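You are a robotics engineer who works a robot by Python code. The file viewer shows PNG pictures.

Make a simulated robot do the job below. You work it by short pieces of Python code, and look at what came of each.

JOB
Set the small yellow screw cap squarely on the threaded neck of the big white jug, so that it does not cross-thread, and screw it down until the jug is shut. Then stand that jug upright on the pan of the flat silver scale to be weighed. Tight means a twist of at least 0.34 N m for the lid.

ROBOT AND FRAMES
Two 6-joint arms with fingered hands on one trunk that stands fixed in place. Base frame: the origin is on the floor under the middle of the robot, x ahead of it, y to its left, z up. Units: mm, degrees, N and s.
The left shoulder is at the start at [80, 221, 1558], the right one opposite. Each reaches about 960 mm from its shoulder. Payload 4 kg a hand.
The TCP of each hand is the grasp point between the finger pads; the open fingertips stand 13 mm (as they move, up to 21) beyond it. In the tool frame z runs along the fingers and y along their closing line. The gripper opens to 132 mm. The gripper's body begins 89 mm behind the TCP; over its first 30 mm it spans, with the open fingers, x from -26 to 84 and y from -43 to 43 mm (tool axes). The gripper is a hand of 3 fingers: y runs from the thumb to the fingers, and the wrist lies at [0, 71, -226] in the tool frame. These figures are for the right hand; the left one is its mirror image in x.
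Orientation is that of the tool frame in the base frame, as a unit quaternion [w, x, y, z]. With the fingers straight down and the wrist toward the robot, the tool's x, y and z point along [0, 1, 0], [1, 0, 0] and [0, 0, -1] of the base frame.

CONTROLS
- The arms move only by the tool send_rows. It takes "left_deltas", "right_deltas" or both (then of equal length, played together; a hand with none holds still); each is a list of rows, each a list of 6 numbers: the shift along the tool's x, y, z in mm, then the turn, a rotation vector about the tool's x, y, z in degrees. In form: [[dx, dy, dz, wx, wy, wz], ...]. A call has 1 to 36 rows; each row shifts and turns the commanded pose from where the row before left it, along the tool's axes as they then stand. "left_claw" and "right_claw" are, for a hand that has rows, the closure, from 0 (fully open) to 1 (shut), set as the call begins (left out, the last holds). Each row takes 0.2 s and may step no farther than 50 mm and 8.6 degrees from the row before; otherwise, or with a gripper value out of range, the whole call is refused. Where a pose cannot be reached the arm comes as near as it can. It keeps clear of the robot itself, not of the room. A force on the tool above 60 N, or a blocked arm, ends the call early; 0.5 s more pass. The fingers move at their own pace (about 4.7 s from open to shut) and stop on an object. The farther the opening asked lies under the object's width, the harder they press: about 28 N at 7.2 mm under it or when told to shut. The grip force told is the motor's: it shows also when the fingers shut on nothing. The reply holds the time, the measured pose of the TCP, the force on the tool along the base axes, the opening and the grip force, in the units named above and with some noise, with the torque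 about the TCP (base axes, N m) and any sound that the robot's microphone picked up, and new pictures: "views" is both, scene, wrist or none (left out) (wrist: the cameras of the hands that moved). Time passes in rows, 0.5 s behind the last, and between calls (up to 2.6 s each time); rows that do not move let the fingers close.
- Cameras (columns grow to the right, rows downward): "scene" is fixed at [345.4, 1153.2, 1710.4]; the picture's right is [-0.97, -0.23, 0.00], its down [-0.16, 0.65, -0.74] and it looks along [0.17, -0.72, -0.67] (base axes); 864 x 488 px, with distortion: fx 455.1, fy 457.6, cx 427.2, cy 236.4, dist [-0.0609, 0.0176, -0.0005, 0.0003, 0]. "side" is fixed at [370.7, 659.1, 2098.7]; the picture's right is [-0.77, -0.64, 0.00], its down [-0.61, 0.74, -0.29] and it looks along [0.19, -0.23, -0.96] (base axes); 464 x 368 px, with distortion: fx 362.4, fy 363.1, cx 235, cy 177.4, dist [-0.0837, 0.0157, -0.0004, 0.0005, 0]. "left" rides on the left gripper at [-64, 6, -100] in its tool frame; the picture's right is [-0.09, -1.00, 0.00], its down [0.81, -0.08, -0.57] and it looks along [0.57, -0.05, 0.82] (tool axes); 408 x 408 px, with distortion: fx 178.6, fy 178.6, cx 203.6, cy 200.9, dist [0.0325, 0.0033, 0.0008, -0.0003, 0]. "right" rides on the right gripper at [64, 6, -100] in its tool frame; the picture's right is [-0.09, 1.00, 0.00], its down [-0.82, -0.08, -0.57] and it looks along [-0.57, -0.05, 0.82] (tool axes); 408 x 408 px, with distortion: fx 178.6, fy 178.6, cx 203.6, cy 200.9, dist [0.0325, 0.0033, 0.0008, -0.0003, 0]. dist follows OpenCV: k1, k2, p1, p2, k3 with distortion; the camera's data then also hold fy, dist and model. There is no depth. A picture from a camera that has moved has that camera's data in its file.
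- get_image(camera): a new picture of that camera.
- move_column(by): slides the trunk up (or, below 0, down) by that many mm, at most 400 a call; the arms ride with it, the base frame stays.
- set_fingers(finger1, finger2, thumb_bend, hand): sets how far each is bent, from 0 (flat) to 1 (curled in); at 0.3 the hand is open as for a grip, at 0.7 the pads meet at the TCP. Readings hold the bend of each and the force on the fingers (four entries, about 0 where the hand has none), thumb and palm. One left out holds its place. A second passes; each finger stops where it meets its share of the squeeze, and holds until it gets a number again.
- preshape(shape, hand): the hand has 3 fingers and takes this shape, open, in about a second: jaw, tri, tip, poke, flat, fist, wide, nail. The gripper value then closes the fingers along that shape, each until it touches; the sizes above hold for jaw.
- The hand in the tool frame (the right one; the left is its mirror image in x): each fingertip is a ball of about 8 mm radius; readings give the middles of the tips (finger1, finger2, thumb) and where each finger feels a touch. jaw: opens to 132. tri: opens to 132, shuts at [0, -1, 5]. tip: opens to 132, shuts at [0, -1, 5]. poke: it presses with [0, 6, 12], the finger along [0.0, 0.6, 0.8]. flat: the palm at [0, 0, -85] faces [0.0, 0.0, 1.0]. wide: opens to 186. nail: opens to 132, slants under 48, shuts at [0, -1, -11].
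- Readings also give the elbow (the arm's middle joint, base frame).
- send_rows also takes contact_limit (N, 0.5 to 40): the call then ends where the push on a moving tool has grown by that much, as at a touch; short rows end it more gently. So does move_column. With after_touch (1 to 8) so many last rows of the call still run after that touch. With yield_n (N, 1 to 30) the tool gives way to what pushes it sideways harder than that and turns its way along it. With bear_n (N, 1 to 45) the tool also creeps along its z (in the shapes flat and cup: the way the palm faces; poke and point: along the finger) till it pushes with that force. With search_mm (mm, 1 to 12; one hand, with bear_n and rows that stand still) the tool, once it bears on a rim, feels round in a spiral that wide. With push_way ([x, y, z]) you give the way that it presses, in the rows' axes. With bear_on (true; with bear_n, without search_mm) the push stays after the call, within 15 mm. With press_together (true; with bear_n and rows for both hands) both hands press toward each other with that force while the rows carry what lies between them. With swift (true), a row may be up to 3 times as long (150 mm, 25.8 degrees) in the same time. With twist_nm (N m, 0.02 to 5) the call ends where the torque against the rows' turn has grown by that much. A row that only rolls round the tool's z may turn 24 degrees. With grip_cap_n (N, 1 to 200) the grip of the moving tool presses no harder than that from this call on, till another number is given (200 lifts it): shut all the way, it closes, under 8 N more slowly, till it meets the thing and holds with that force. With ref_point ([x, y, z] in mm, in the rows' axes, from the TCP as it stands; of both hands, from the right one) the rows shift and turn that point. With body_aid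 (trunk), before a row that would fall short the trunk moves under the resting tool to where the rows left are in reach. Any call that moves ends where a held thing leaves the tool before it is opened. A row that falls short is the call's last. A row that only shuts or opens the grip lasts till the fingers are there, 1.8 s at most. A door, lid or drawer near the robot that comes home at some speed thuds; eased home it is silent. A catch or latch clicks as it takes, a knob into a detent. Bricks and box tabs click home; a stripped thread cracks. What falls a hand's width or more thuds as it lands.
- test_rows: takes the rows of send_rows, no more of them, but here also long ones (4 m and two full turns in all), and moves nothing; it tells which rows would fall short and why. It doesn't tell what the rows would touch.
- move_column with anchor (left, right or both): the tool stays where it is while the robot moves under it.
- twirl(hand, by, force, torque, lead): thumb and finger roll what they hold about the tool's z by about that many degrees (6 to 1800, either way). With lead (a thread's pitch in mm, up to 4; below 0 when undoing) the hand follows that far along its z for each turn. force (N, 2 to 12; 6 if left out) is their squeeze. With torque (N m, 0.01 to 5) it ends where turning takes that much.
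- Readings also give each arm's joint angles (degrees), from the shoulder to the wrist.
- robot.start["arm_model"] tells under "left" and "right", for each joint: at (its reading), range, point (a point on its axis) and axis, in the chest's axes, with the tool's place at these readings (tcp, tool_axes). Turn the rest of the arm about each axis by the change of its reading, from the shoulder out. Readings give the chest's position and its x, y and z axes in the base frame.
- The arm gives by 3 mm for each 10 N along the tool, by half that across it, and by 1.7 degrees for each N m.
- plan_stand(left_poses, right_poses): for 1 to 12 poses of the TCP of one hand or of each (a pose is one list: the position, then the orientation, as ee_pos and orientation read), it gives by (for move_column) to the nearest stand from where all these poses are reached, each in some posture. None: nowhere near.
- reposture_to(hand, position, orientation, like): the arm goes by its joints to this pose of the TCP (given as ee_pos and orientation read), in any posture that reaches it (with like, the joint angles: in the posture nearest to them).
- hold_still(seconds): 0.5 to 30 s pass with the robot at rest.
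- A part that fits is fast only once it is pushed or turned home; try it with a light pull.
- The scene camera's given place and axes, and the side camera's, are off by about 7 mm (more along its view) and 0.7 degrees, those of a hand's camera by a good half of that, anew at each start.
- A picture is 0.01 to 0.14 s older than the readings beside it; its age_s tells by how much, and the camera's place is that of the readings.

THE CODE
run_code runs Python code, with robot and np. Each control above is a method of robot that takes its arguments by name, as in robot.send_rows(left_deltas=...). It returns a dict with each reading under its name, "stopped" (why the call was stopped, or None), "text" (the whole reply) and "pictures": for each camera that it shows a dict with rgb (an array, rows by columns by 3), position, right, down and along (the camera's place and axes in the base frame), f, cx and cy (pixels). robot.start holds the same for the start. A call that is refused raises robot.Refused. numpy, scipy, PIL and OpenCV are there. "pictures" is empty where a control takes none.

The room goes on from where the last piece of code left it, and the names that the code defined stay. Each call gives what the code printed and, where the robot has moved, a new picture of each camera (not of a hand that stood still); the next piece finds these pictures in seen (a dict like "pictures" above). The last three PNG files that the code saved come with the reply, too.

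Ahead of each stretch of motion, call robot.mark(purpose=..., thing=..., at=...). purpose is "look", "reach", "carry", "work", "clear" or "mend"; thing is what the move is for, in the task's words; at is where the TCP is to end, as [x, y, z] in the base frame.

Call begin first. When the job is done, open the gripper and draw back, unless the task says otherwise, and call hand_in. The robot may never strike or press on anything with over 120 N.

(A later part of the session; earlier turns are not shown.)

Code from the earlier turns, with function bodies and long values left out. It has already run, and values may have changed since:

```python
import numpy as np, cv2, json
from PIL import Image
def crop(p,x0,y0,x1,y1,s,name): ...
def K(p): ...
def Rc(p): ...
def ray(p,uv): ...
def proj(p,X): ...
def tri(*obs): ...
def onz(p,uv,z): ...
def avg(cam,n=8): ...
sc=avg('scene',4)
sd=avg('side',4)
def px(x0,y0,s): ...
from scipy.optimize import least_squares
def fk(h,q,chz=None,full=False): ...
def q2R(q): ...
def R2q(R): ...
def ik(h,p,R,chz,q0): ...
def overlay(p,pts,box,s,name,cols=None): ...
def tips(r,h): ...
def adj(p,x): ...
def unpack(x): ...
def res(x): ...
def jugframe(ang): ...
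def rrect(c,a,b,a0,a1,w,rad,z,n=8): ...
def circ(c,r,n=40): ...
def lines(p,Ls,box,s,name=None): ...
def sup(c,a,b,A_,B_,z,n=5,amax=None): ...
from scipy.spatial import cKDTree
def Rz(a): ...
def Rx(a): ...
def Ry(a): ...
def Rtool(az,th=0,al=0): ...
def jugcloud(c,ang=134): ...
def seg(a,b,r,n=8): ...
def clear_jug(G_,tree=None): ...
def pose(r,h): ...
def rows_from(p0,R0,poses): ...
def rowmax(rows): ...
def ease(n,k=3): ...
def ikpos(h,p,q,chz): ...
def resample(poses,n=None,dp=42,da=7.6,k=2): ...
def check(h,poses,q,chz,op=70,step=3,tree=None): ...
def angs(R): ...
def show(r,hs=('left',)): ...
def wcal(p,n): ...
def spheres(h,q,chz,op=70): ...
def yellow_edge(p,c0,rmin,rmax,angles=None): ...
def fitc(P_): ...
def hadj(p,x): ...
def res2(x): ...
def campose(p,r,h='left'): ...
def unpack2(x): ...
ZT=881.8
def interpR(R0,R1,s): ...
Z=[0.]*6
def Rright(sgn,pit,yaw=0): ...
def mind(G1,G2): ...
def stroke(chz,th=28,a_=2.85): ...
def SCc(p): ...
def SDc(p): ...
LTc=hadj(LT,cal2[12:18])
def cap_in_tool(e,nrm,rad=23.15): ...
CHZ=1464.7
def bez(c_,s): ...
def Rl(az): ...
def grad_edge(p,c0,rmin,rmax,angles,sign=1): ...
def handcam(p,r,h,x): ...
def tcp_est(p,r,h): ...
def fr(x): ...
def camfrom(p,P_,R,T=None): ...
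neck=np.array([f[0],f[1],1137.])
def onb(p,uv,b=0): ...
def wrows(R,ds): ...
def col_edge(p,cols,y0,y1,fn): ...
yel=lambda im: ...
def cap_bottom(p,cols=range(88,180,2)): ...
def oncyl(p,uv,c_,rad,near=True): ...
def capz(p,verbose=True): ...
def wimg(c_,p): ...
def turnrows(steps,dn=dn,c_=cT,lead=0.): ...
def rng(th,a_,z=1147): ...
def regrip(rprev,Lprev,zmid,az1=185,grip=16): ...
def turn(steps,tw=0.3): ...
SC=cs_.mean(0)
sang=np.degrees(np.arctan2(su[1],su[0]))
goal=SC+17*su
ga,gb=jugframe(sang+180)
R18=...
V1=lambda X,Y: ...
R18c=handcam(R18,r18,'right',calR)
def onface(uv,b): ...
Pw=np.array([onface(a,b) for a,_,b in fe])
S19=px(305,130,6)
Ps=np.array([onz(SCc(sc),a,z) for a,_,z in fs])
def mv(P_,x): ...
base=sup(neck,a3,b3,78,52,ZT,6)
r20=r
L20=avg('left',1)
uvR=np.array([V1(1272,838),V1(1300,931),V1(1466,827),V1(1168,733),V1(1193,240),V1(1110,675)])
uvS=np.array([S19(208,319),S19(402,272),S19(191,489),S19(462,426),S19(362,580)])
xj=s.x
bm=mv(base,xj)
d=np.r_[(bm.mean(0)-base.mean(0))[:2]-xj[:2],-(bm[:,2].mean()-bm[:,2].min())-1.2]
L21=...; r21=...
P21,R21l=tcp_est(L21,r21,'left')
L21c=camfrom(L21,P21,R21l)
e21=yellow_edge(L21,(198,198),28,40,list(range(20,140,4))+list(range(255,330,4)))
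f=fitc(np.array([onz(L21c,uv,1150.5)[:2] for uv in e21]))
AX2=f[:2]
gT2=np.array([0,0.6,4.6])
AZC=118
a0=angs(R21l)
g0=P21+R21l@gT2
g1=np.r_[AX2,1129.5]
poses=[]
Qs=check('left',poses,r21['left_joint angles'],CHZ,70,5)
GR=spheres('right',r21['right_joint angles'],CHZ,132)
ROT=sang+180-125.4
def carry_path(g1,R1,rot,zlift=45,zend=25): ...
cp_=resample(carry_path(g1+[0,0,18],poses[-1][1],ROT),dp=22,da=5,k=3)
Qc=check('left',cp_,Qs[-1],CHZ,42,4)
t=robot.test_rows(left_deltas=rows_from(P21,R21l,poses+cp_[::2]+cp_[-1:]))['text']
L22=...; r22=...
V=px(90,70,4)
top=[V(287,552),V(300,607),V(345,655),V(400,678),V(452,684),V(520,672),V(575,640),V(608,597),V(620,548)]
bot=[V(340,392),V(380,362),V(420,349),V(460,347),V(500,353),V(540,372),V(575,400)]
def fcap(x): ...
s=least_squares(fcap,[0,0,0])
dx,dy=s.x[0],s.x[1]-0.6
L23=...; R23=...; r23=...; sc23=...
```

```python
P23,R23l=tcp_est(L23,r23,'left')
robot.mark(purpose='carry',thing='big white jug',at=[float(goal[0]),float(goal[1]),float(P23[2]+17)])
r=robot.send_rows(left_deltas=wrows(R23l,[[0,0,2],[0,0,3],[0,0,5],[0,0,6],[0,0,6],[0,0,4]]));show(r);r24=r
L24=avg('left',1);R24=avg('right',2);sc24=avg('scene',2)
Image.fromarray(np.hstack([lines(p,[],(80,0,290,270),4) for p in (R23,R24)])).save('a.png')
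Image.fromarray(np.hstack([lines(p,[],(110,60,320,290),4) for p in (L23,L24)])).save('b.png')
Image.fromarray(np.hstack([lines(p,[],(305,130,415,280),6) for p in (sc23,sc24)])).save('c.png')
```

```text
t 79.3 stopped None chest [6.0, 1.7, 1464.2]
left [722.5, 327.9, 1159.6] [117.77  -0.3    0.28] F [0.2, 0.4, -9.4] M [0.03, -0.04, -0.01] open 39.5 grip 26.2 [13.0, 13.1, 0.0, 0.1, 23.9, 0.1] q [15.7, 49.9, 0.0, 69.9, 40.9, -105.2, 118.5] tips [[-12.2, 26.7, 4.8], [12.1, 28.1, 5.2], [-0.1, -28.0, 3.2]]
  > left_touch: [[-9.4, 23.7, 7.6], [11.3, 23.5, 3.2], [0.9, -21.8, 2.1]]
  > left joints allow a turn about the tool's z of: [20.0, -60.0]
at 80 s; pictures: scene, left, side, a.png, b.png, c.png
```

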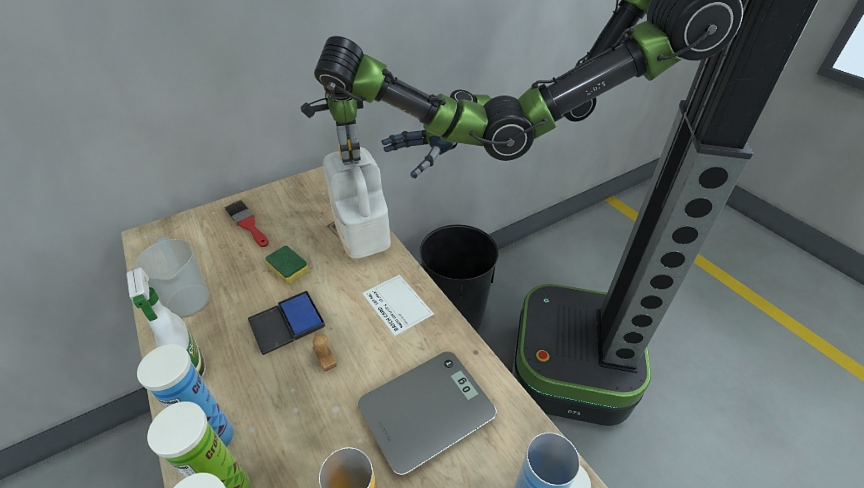

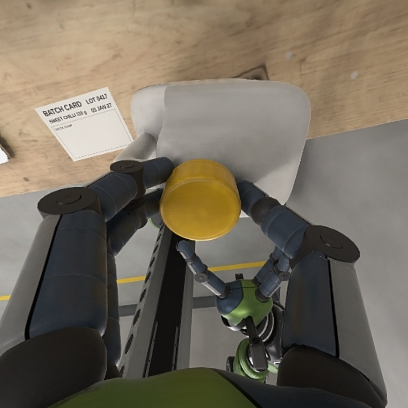

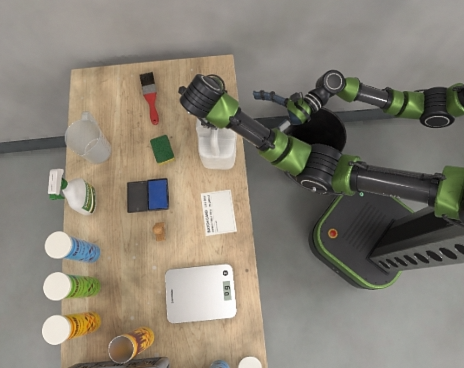

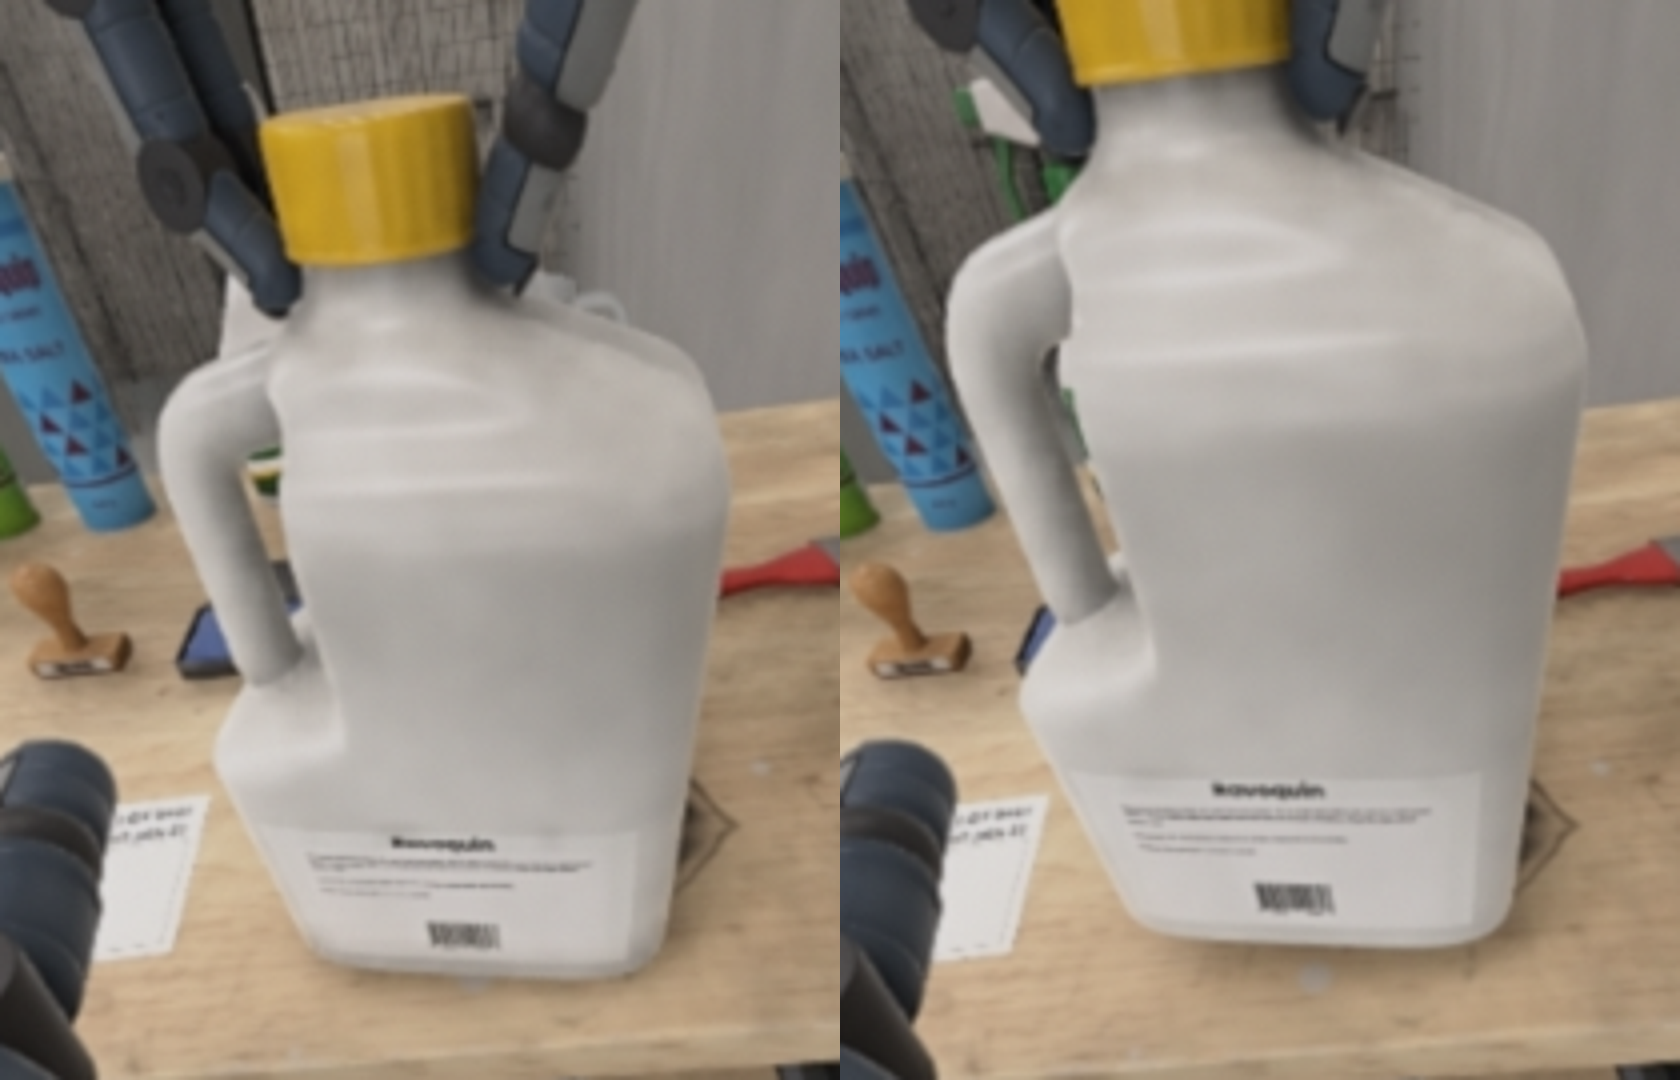

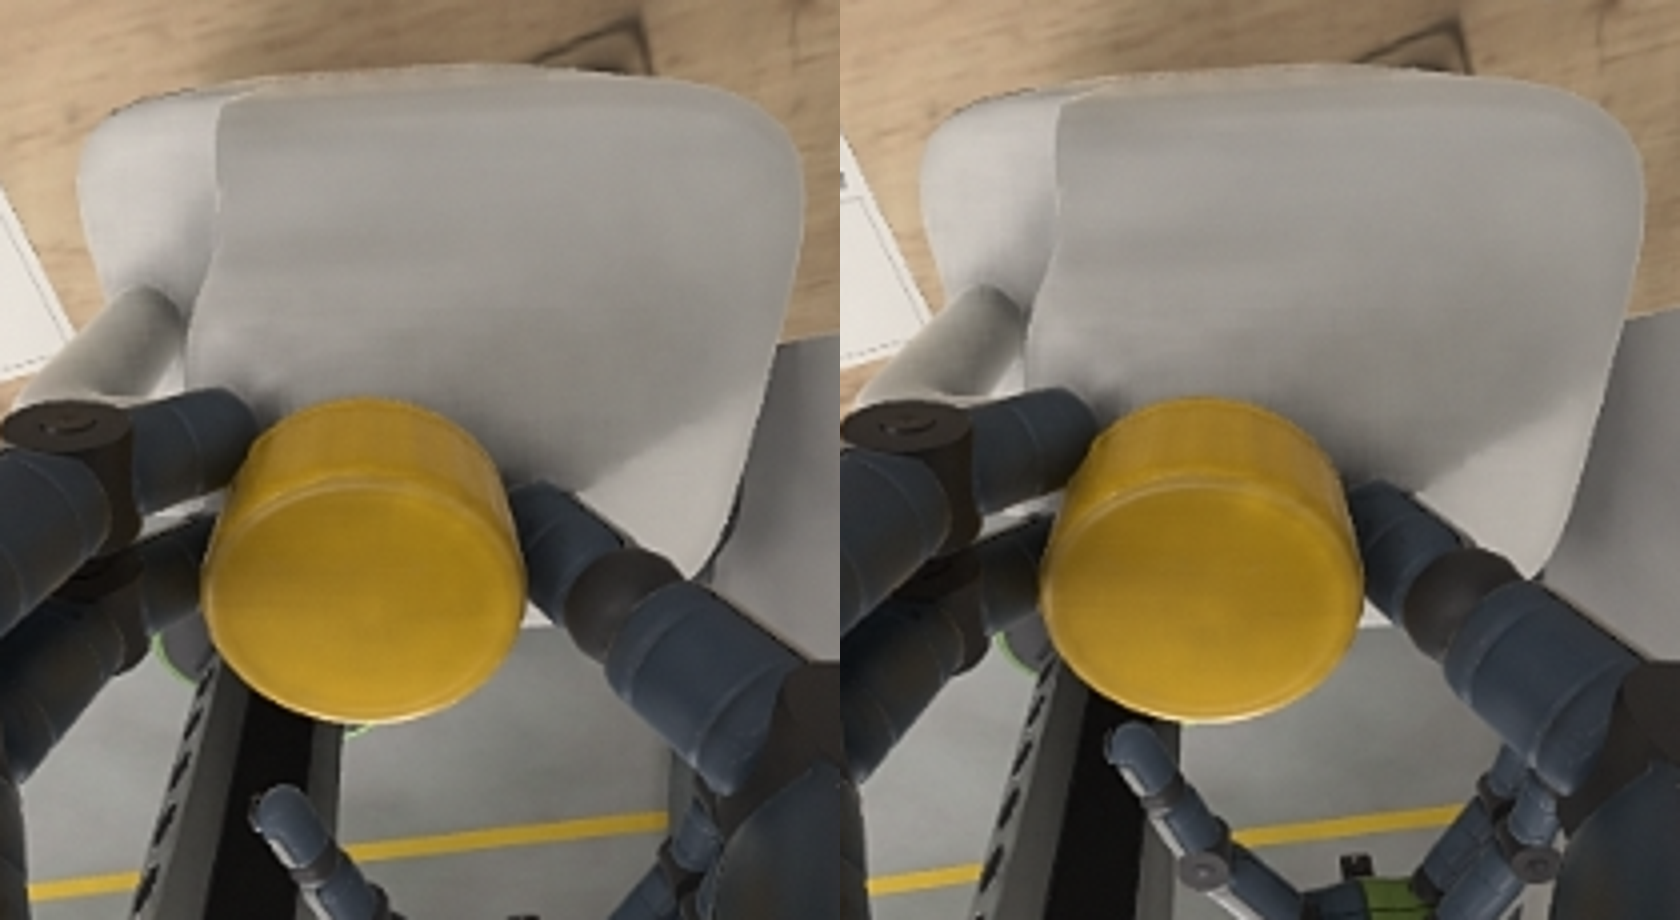

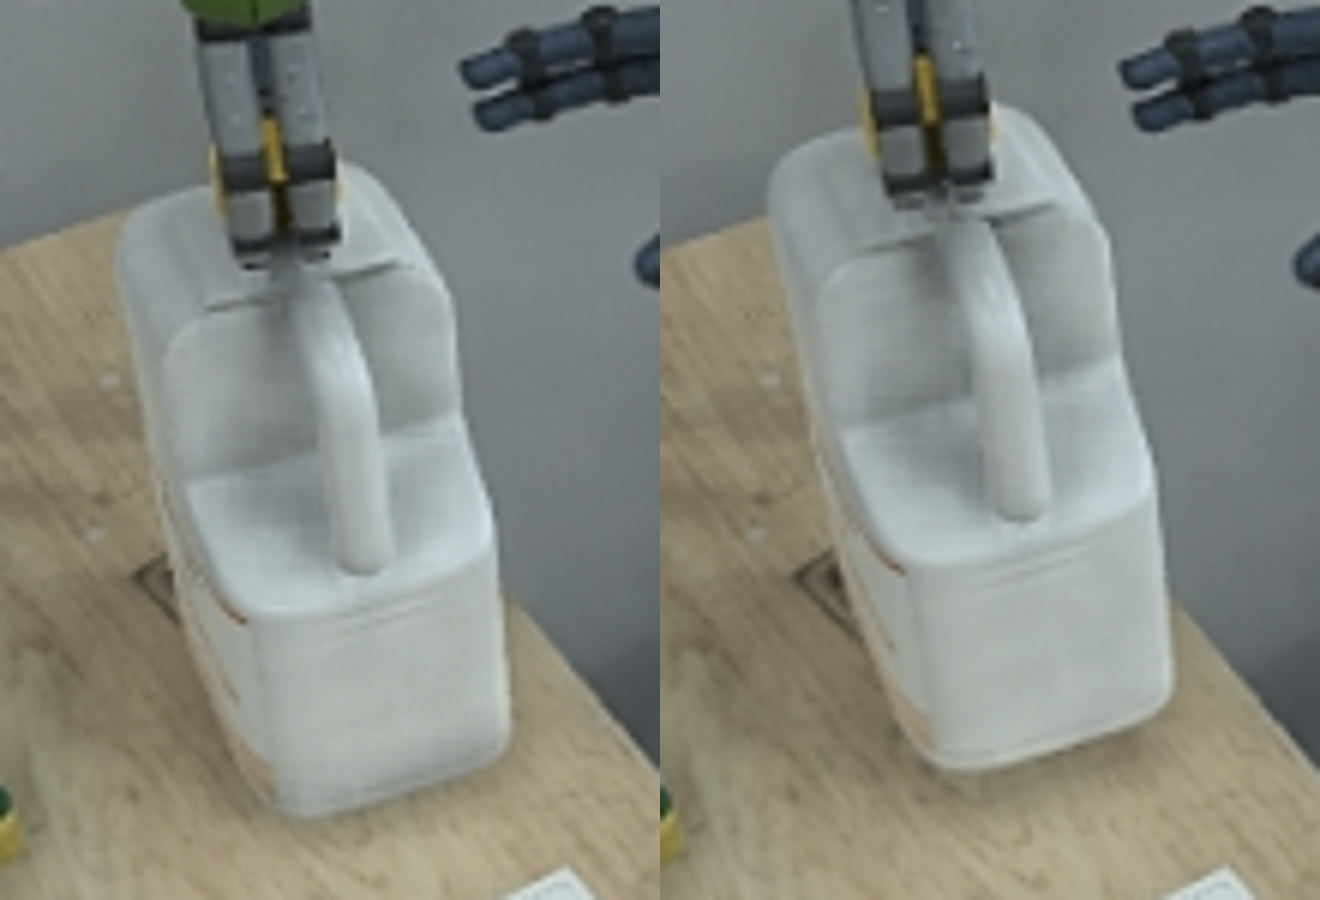

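```python
P24,R24l=tcp_est(L24,r24,'left');gs=P24+R24l@gT2;ge=np.r_[goal[:2],gs[2]+5];n=30
ts=np.arange(1,n+1)/n;us=(1-np.cos(np.pi*ts))/2;poses=[];cl=[]
stamp=np.array([680.6,675.1]);tR=tips(r24,'right')
for t_,u in zip(ts,us):
    p=gs+(ge-gs)*u;p[2]+=22*np.sin(np.pi*t_)**.8 if t_<1 else 0;R=Rz(ROT*u)@R24l;poses.append((p-R@gT2,R))
    o=sup(p,*jugframe(125.4+ROT*u),84,59,0,6)[:,:2];cl.append([np.linalg.norm(o-stamp,axis=1).min(),np.linalg.norm(o-tR[2,:2],axis=1).min(),np.linalg.norm(o-[495,957],axis=1).min()-40])
print(np.min(cl,0));rows=rows_from(P24,R24l,poses);print(rowmax(rows))
t=robot.test_rows(left_deltas=rows)['text'];print(t)
if t.startswith('every row') and np.min(cl)>40:
    r=robot.send_rows(left_deltas=rows);show(r);r25=r
    L25=avg('left',1);R25=avg('right',2);sc25=avg('scene',2);sd25=avg('side',2)
    Ls=[rrect(SC,ga,gb,-109,109,169,15,899),sup(goal,ga,gb,83,57,899+14+5,6)]
    lines(SCc(sc25),Ls,(320,260,540,488),5,'a.png');lines(SDc(sd25),Ls,(130,230,270,350),8,'b.png');
```

```text
[55.14 82.76 73.94]
(np.float64(26.2), np.float64(5.2))
every row is in reach
left fingertips at the last pose, as now bent (base frame): [[428.0, 747.0, 1158.0], [442.0, 727.0, 1158.0], [479.0, 770.0, 1160.0]]
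t 86.5 stopped None chest [4.9, 4.4, 1464.9]
left [456.8, 754.7, 1163.0] [-142.82   -0.46    0.1 ] F [1.2, 0.3, -8.3] M [0.01, 0.02, 0.0] open 39.5 grip 25.8 [13.6, 12.9, 0.0, 0.0, 24.0, 0.0] q [57.2, 43.1, 0.0, 83.9, 13.2, -88.6, 164.5] tips [[-12.2, 26.7, 4.8], [12.1, 28.1, 5.2], [-0.1, -28.0, 3.2]]
  > left_touch: [[-8.8, 23.5, 6.8], [10.8, 24.4, 3.1], [0.5, -22.4, 2.5]]
  > left joints allow a turn about the tool's z of: [70.0, 0.0]
at 87 s; pictures: scene, left, side, a.png, b.png
```

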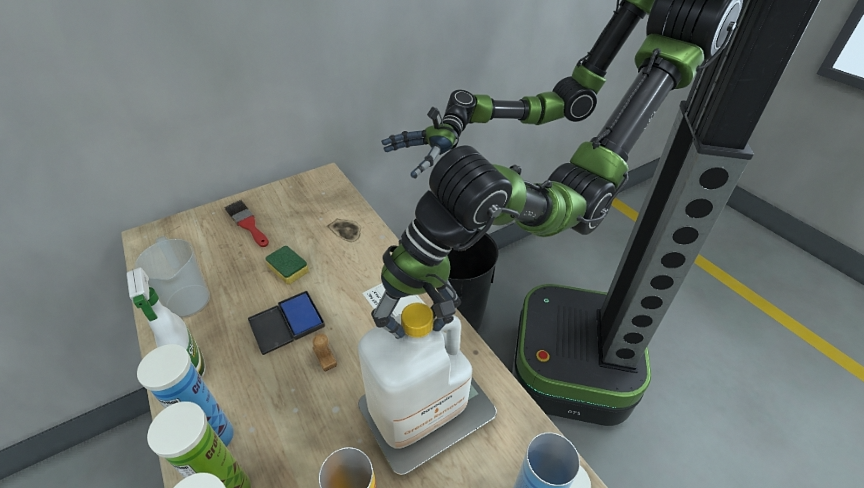

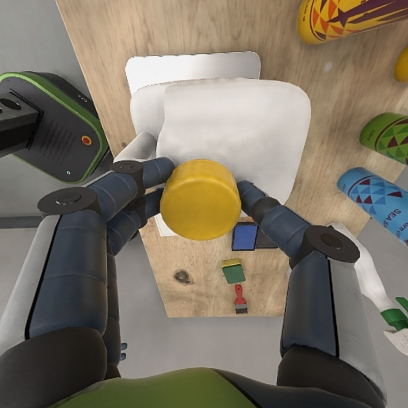

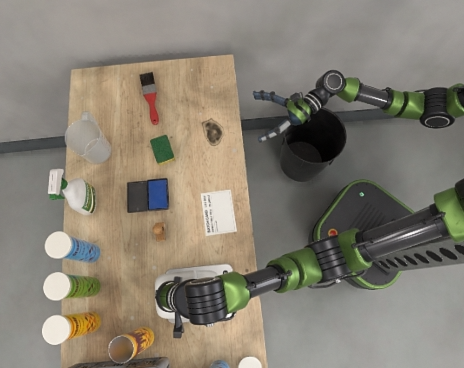

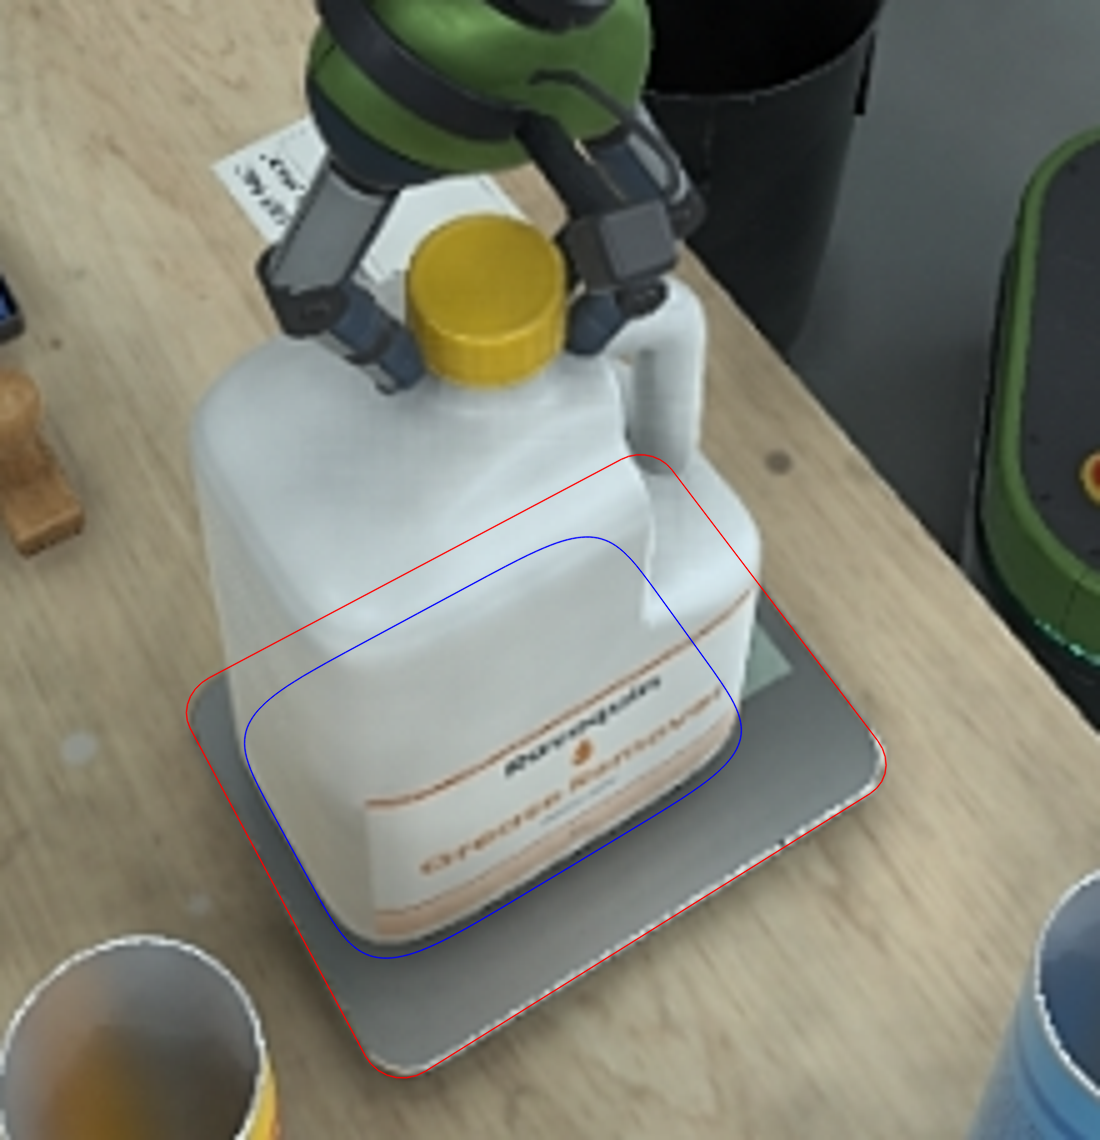

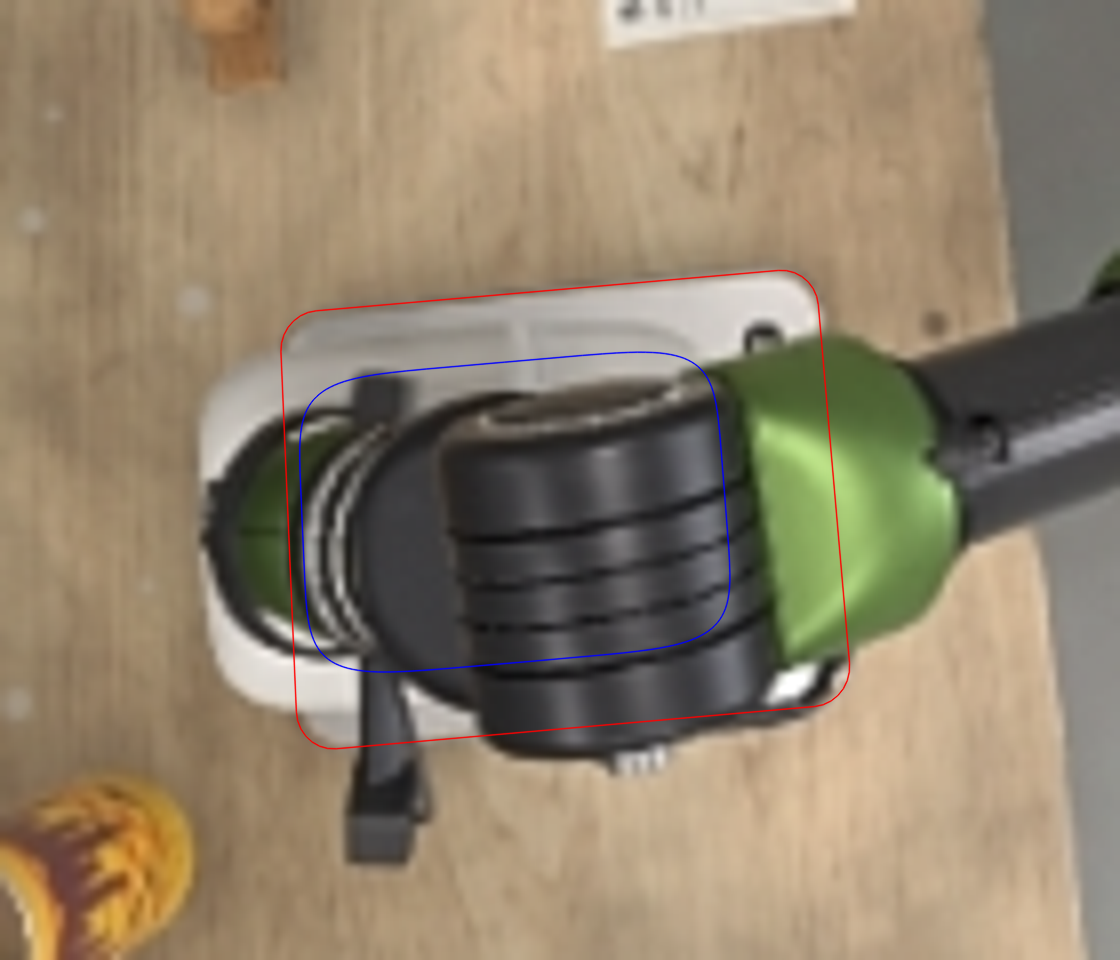

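```python
P25,R25l=tcp_est(L25,r25,'left')
r=robot.send_rows(left_deltas=wrows(R25l,[[-.7,.8,-3],[-.7,.8,-4],[-.3,.4,-3],[0,0,-2]]+[[0,0,-1.3]]*10),contact_limit=8.5);show(r);r26=r
L26=avg('left',1);sc26=avg('scene',2);R26=avg('right',2)
Ls=[rrect(SC,ga,gb,-109,109,169,15,899),sup(goal,ga,gb,83,57,899+5,6)]
lines(SCc(sc26),Ls,(320,260,540,488),5,'a.png');crop(R26,0,0,140,260,4,'b.png')
```

```text
t 89.3 stopped stopped in row 10 (left hand): the force on the tool changed by as much as was asked; the commanded pose now lies on the row's line, as far along as the tool got chest [4.8, 4.1, 1464.9]
left [455.5, 754.6, 1149.3] [-142.82   -0.61   -0.21] F [0.8, -0.6, -3.5] M [-0.09, 0.12, 0.04] open 40.3 grip 25.5 [14.7, 14.2, 0.1, 0.0, 25.6, 0.0] q [57.3, 42.3, 0.0, 83.1, 13.2, -87.3, 164.0] tips [[-11.7, 26.2, 4.6], [12.3, 27.2, 4.6], [-0.1, -28.0, 3.2]]
  > left_touch: [[-8.2, 23.8, 7.7], [9.5, 23.0, 5.0], [1.1, -23.0, 2.3]]
  > left joints allow a turn about the tool's z of: [80.0, -10.0]
  > stopped in row 10 (left hand): the force on the tool changed by as much as was asked; the commanded pose now lies on the row's line, as far along as the tool got
at 89 s; pictures: scene, left, side, a.png, b.png
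```

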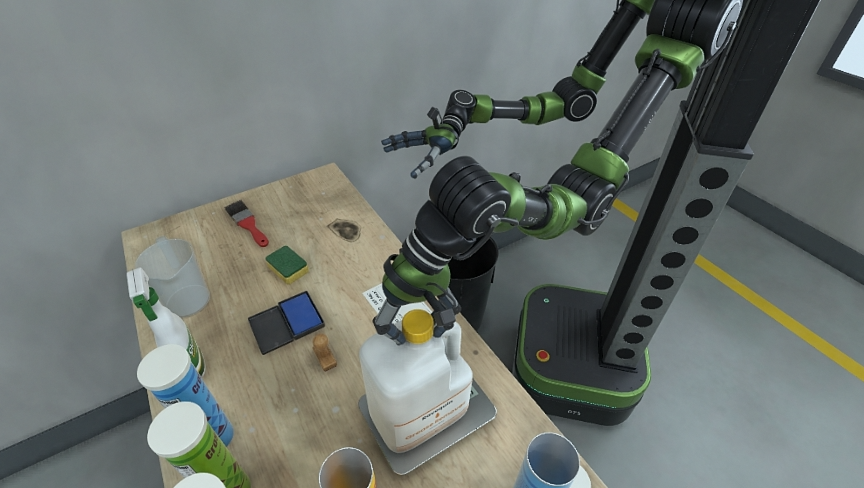

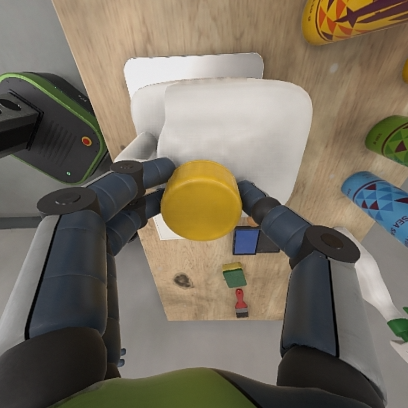

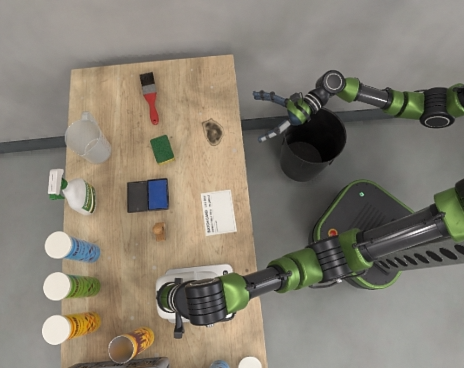

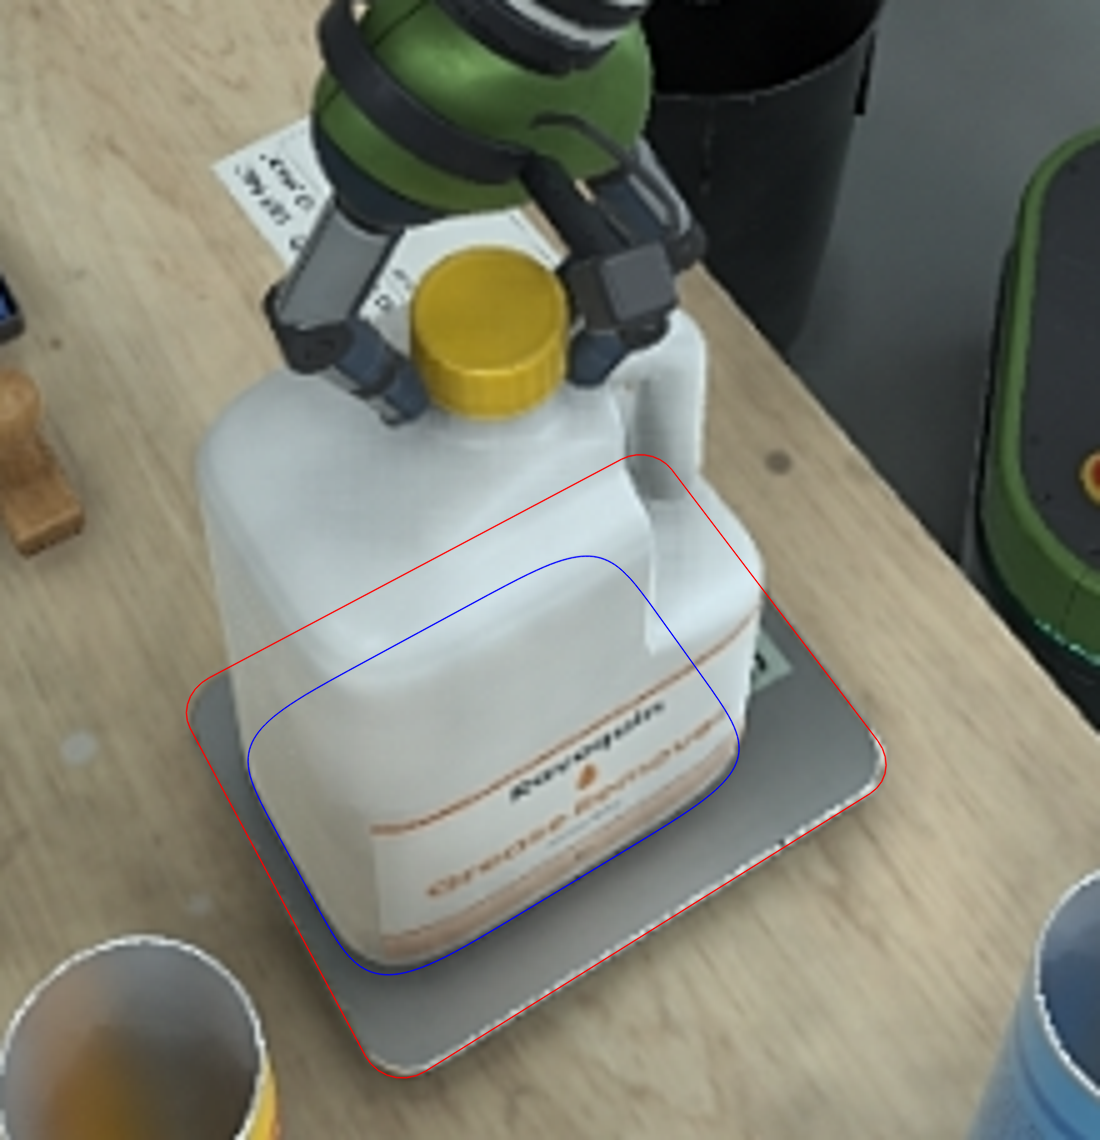

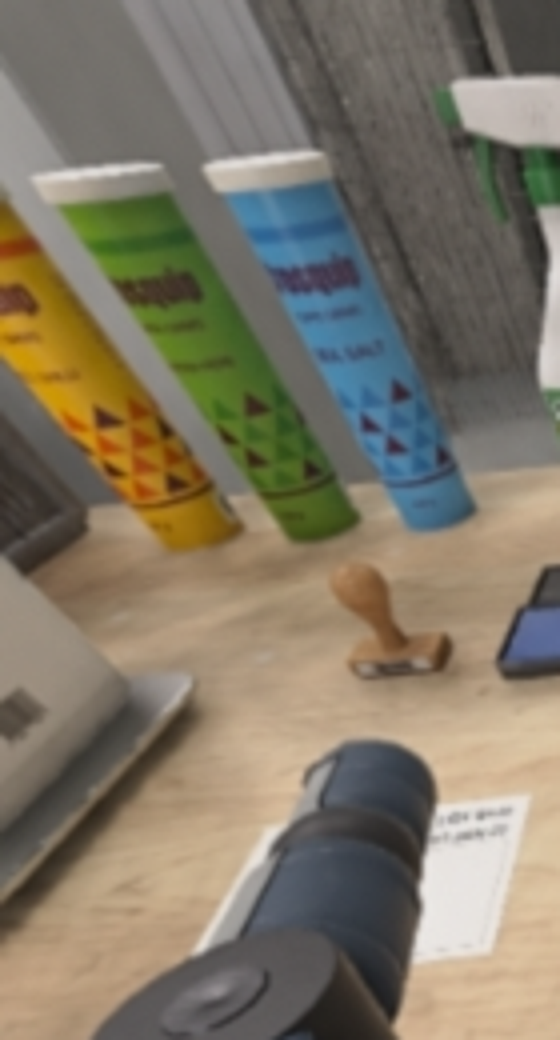

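```python
P26,R26l=tcp_est(L26,r26,'left');Ps_=P26-[0,0,.6];Pe=np.array([545.,585.,1240.])
ctrl=[Ps_,Ps_+[0,0,85],Ps_+[15,-30,95],Pe];poses=[(Ps_,R26l)]*4
poses+=resample([(bez(ctrl,s_),Rz(-22*s_**2)@R26l) for s_ in np.linspace(0,1,41)],dp=26,k=2)
JT=cKDTree(np.vstack([jugcloud(np.r_[P26[:2],0],224.6)+[0,0,17],circ([P26[0],P26[1],1170],23.5)]))
Qe=check('left',poses[3:],r26['left_joint angles'],CHZ,70,2);rows=rows_from(P26,R26l,poses);print(len(rows),rowmax(rows))
t=robot.test_rows(left_deltas=rows)['text'];print(t)
if t.startswith('every row'):
    robot.mark(purpose='clear',thing='big white jug',at=[float(v) for v in Pe])
    r=robot.send_rows(left_deltas=rows,left_claw=0.0);show(r,('left','right'));r27=r
    sc27=avg('scene',3);sd27=avg('side',3)
    crop(sc27,320,270,540,488,5,'a.png');crop(sd27,130,240,270,350,8,'b.png')
    Image.fromarray(np.hstack([lines(p,[],(30,40,290,368),3) for p in (sd,sd27)])).save('c.png')
```

```text
0 [ 456.  755. 1149.] [ 57.  43.   0.  81.  13. -86. 164.] dq 2 e 0.0 jug fing 5 tab 251 wall 787
2 [ 456.  754. 1174.] [ 57.  45.   0.  82.  13. -89. 164.] dq 2 e 0.0 jug fing 8 tab 276 wall 787
4 [ 465.  736. 1218.] [ 56.  48.   0.  85.  14. -95. 164.] dq 3 e 0.0 jug fing 38 tab 321 wall 787
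6 [ 487.  695. 1236.] [  52.   47.    0.   90.   16. -100.  164.] dq 2 e 0.0 jug fing 66 tab 329 wall 787
8 [ 510.  651. 1240.] [  48.   46.    0.   94.   17. -102.  164.] dq 2 e 0.0 jug fing 97 tab 324 wall 787
10 [ 533.  607. 1240.] [  44.   44.    0.   97.   17. -104.  164.] dq 2 e 0.0 jug fing 134 tab 320 wall 752
12 [ 545.  585. 1240.] [  41.   44.    0.   98.   17. -105.  164.] dq 1 e 0.0 jug fing 154 tab 318 wall 728
16 (np.float64(25.0), np.float64(2.9))
every row is in reach
left fingertips at the last pose, as now bent (base frame): [[516.0, 589.0, 1235.0], [521.0, 566.0, 1234.0], [571.0, 592.0, 1236.0]]
t 95.6 stopped None chest [3.4, 1.6, 1464.8]
left [544.1, 584.4, 1238.7] [-164.89   -0.02    0.16] F [-0.4, 0.4, 0.0] M [0.0, 0.01, 0.0] open 131.7 grip 0.0 [0.0, 0.0, 0.0, 0.0, 0.0, 0.1] q [41.4, 43.0, 0.0, 100.0, 17.3, -105.0, 164.1] tips [[-11.1, 73.9, 5.0], [12.1, 74.3, 5.4], [-0.3, -74.3, 4.0]]
right [636.1, 216.3, 1085.5] [-44.54 -77.67  -1.93] F [0.4, -0.4, 1.0] M [-0.03, -0.01, 0.02] open 131.4 grip 0.0 [0.1, 0.0, 0.0, 0.0, 0.1, 0.0] q [-27.8, 18.5, 0.0, 80.2, 73.4, -59.0, 23.7] tips [[12.3, 74.2, 5.4], [-12.5, 74.3, 4.3], [-0.4, -74.4, 3.9]]
  > left joints allow a turn about the tool's z of: [40.0, -10.0]
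at 96 s; pictures: scene, left, side, a.png, b.png, c.png
```

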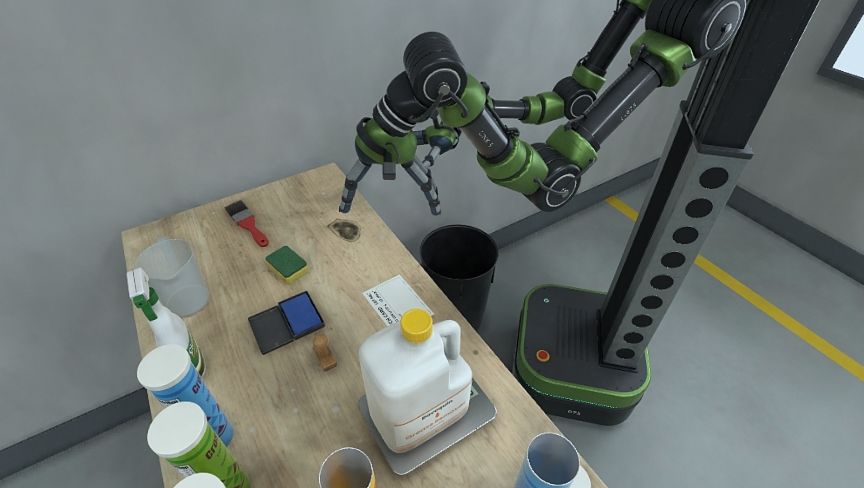

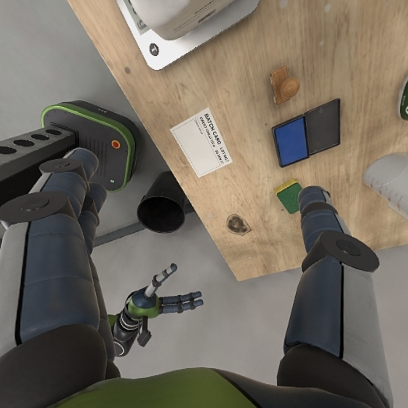

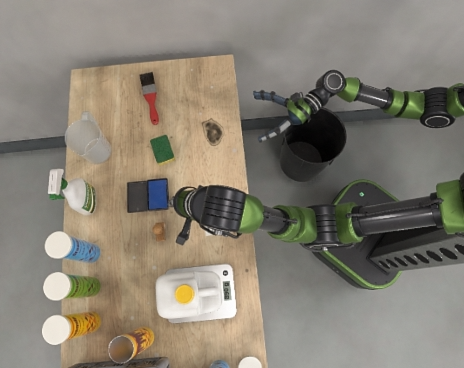

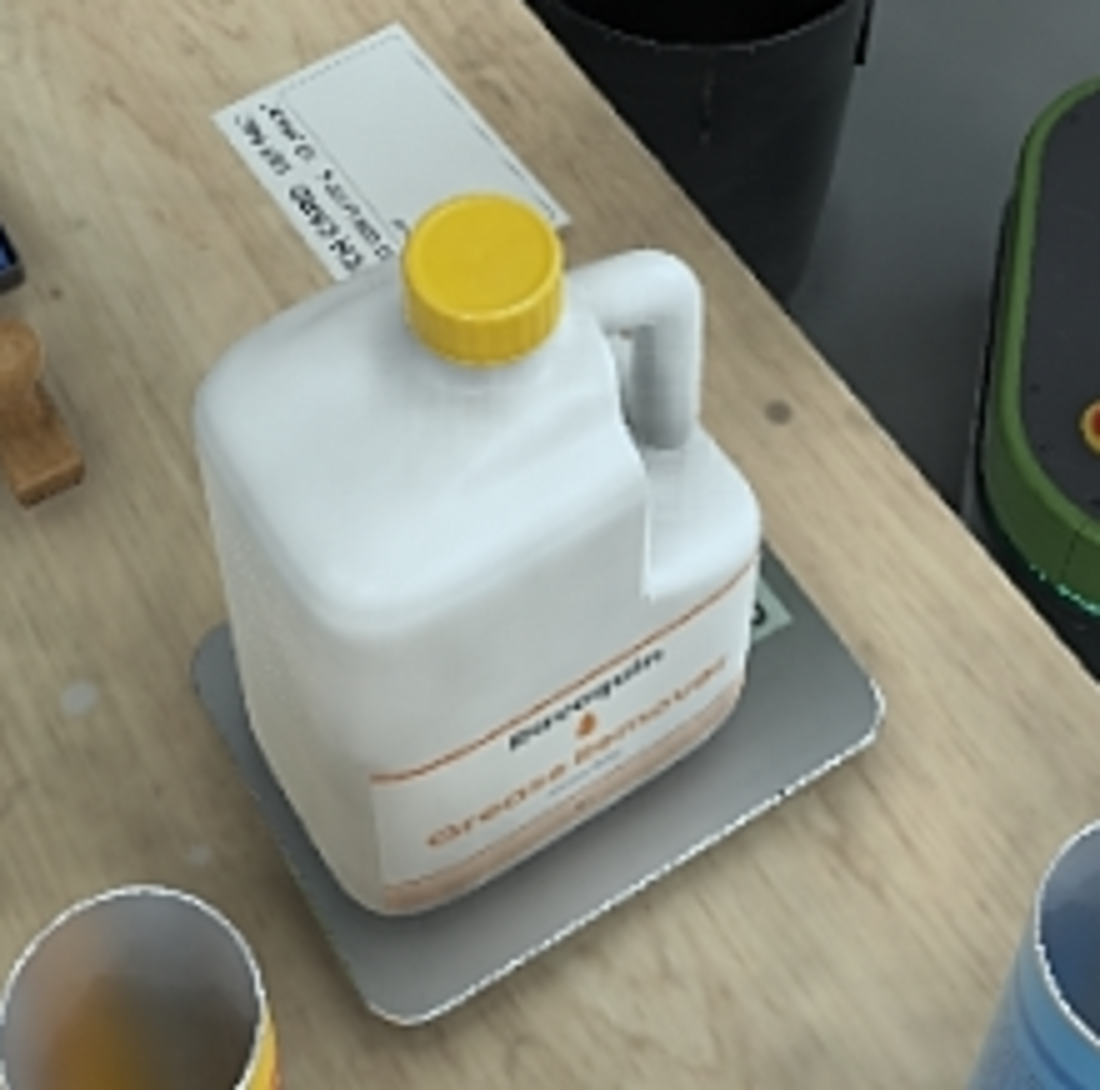

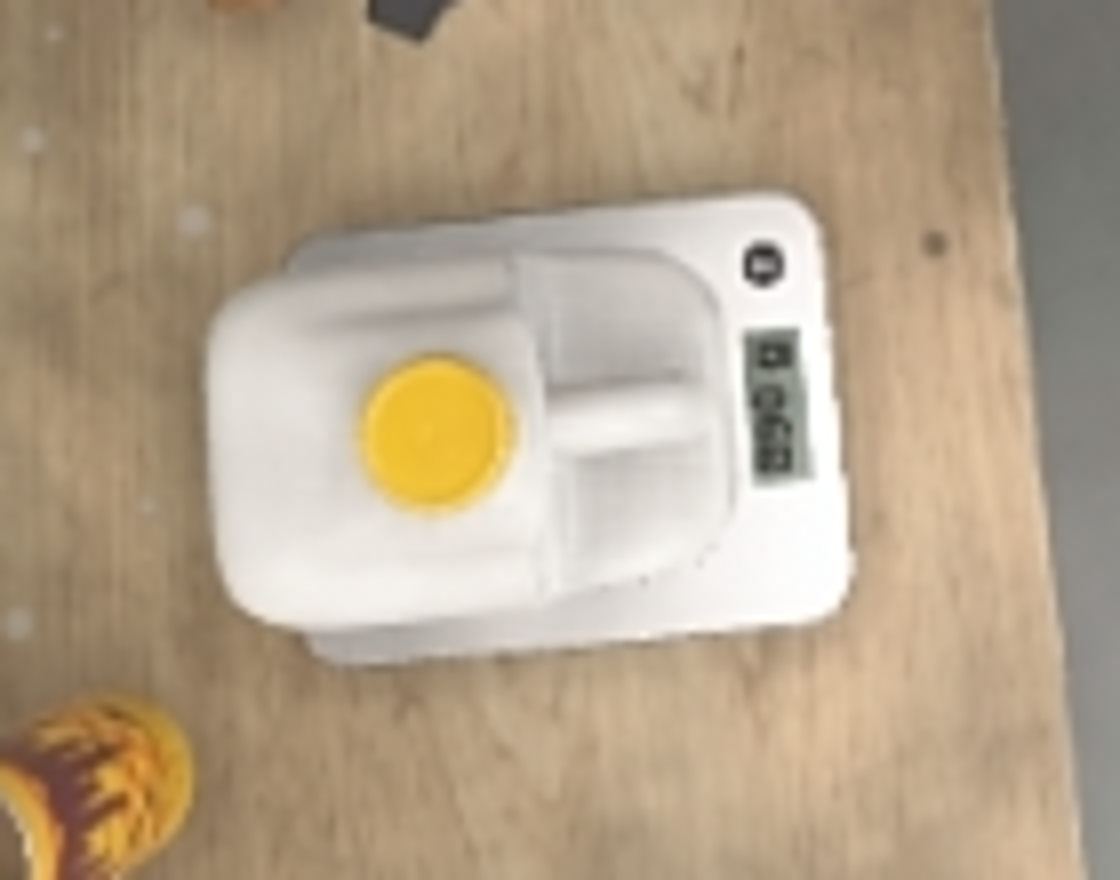

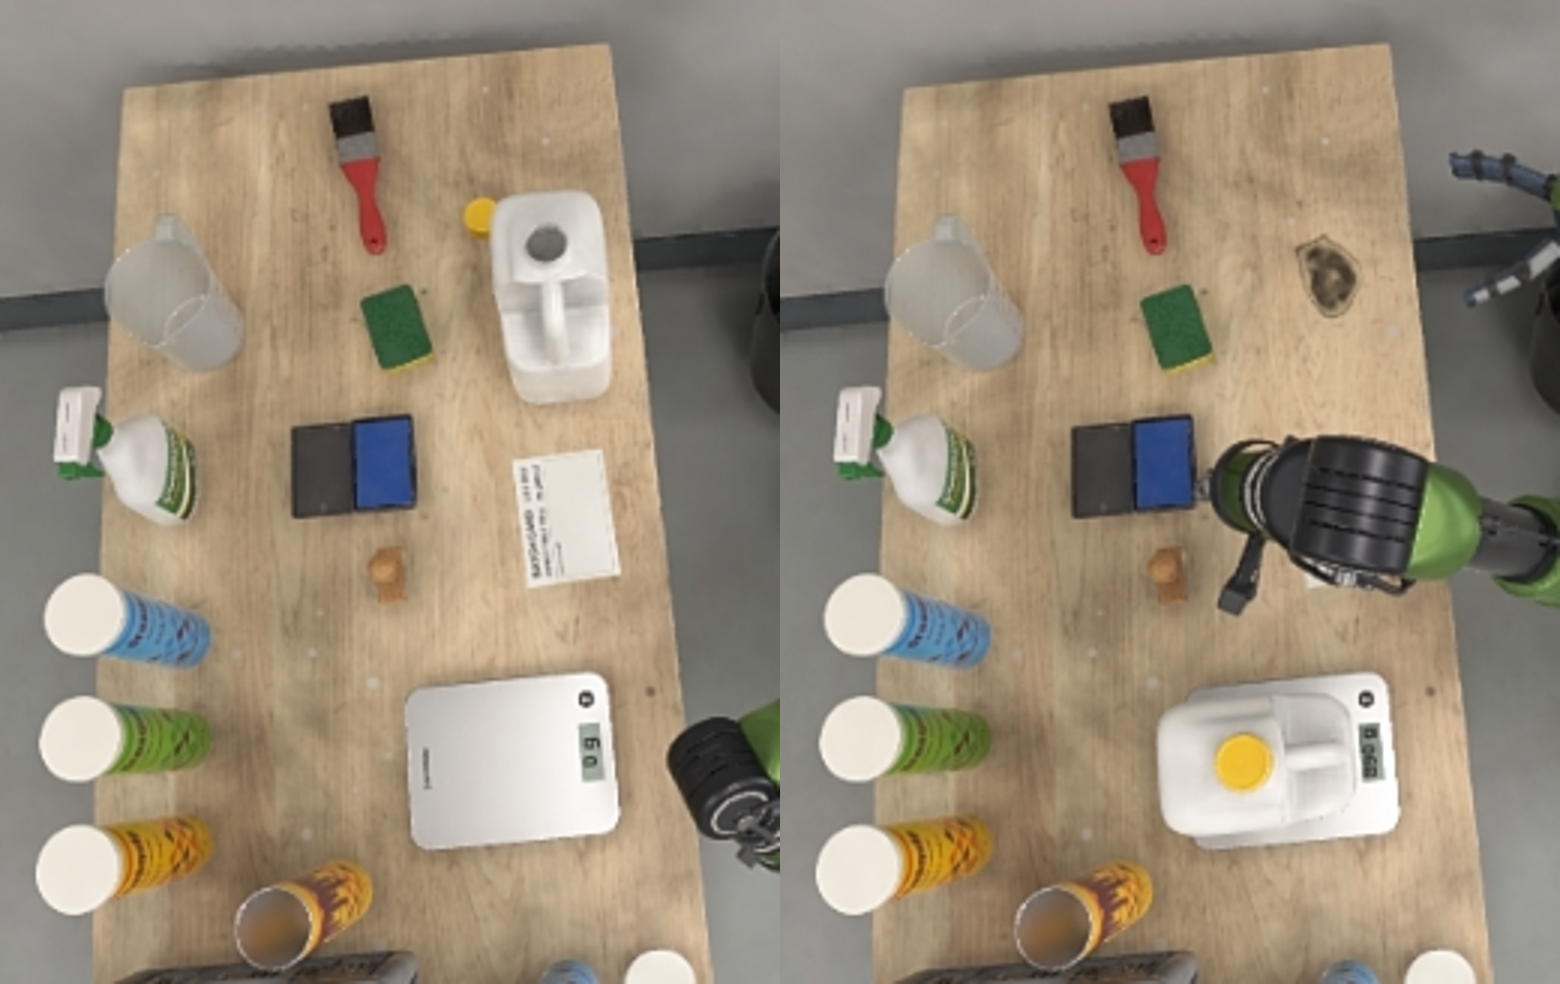

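Request:
hand_in()

```text
Handed in.
```

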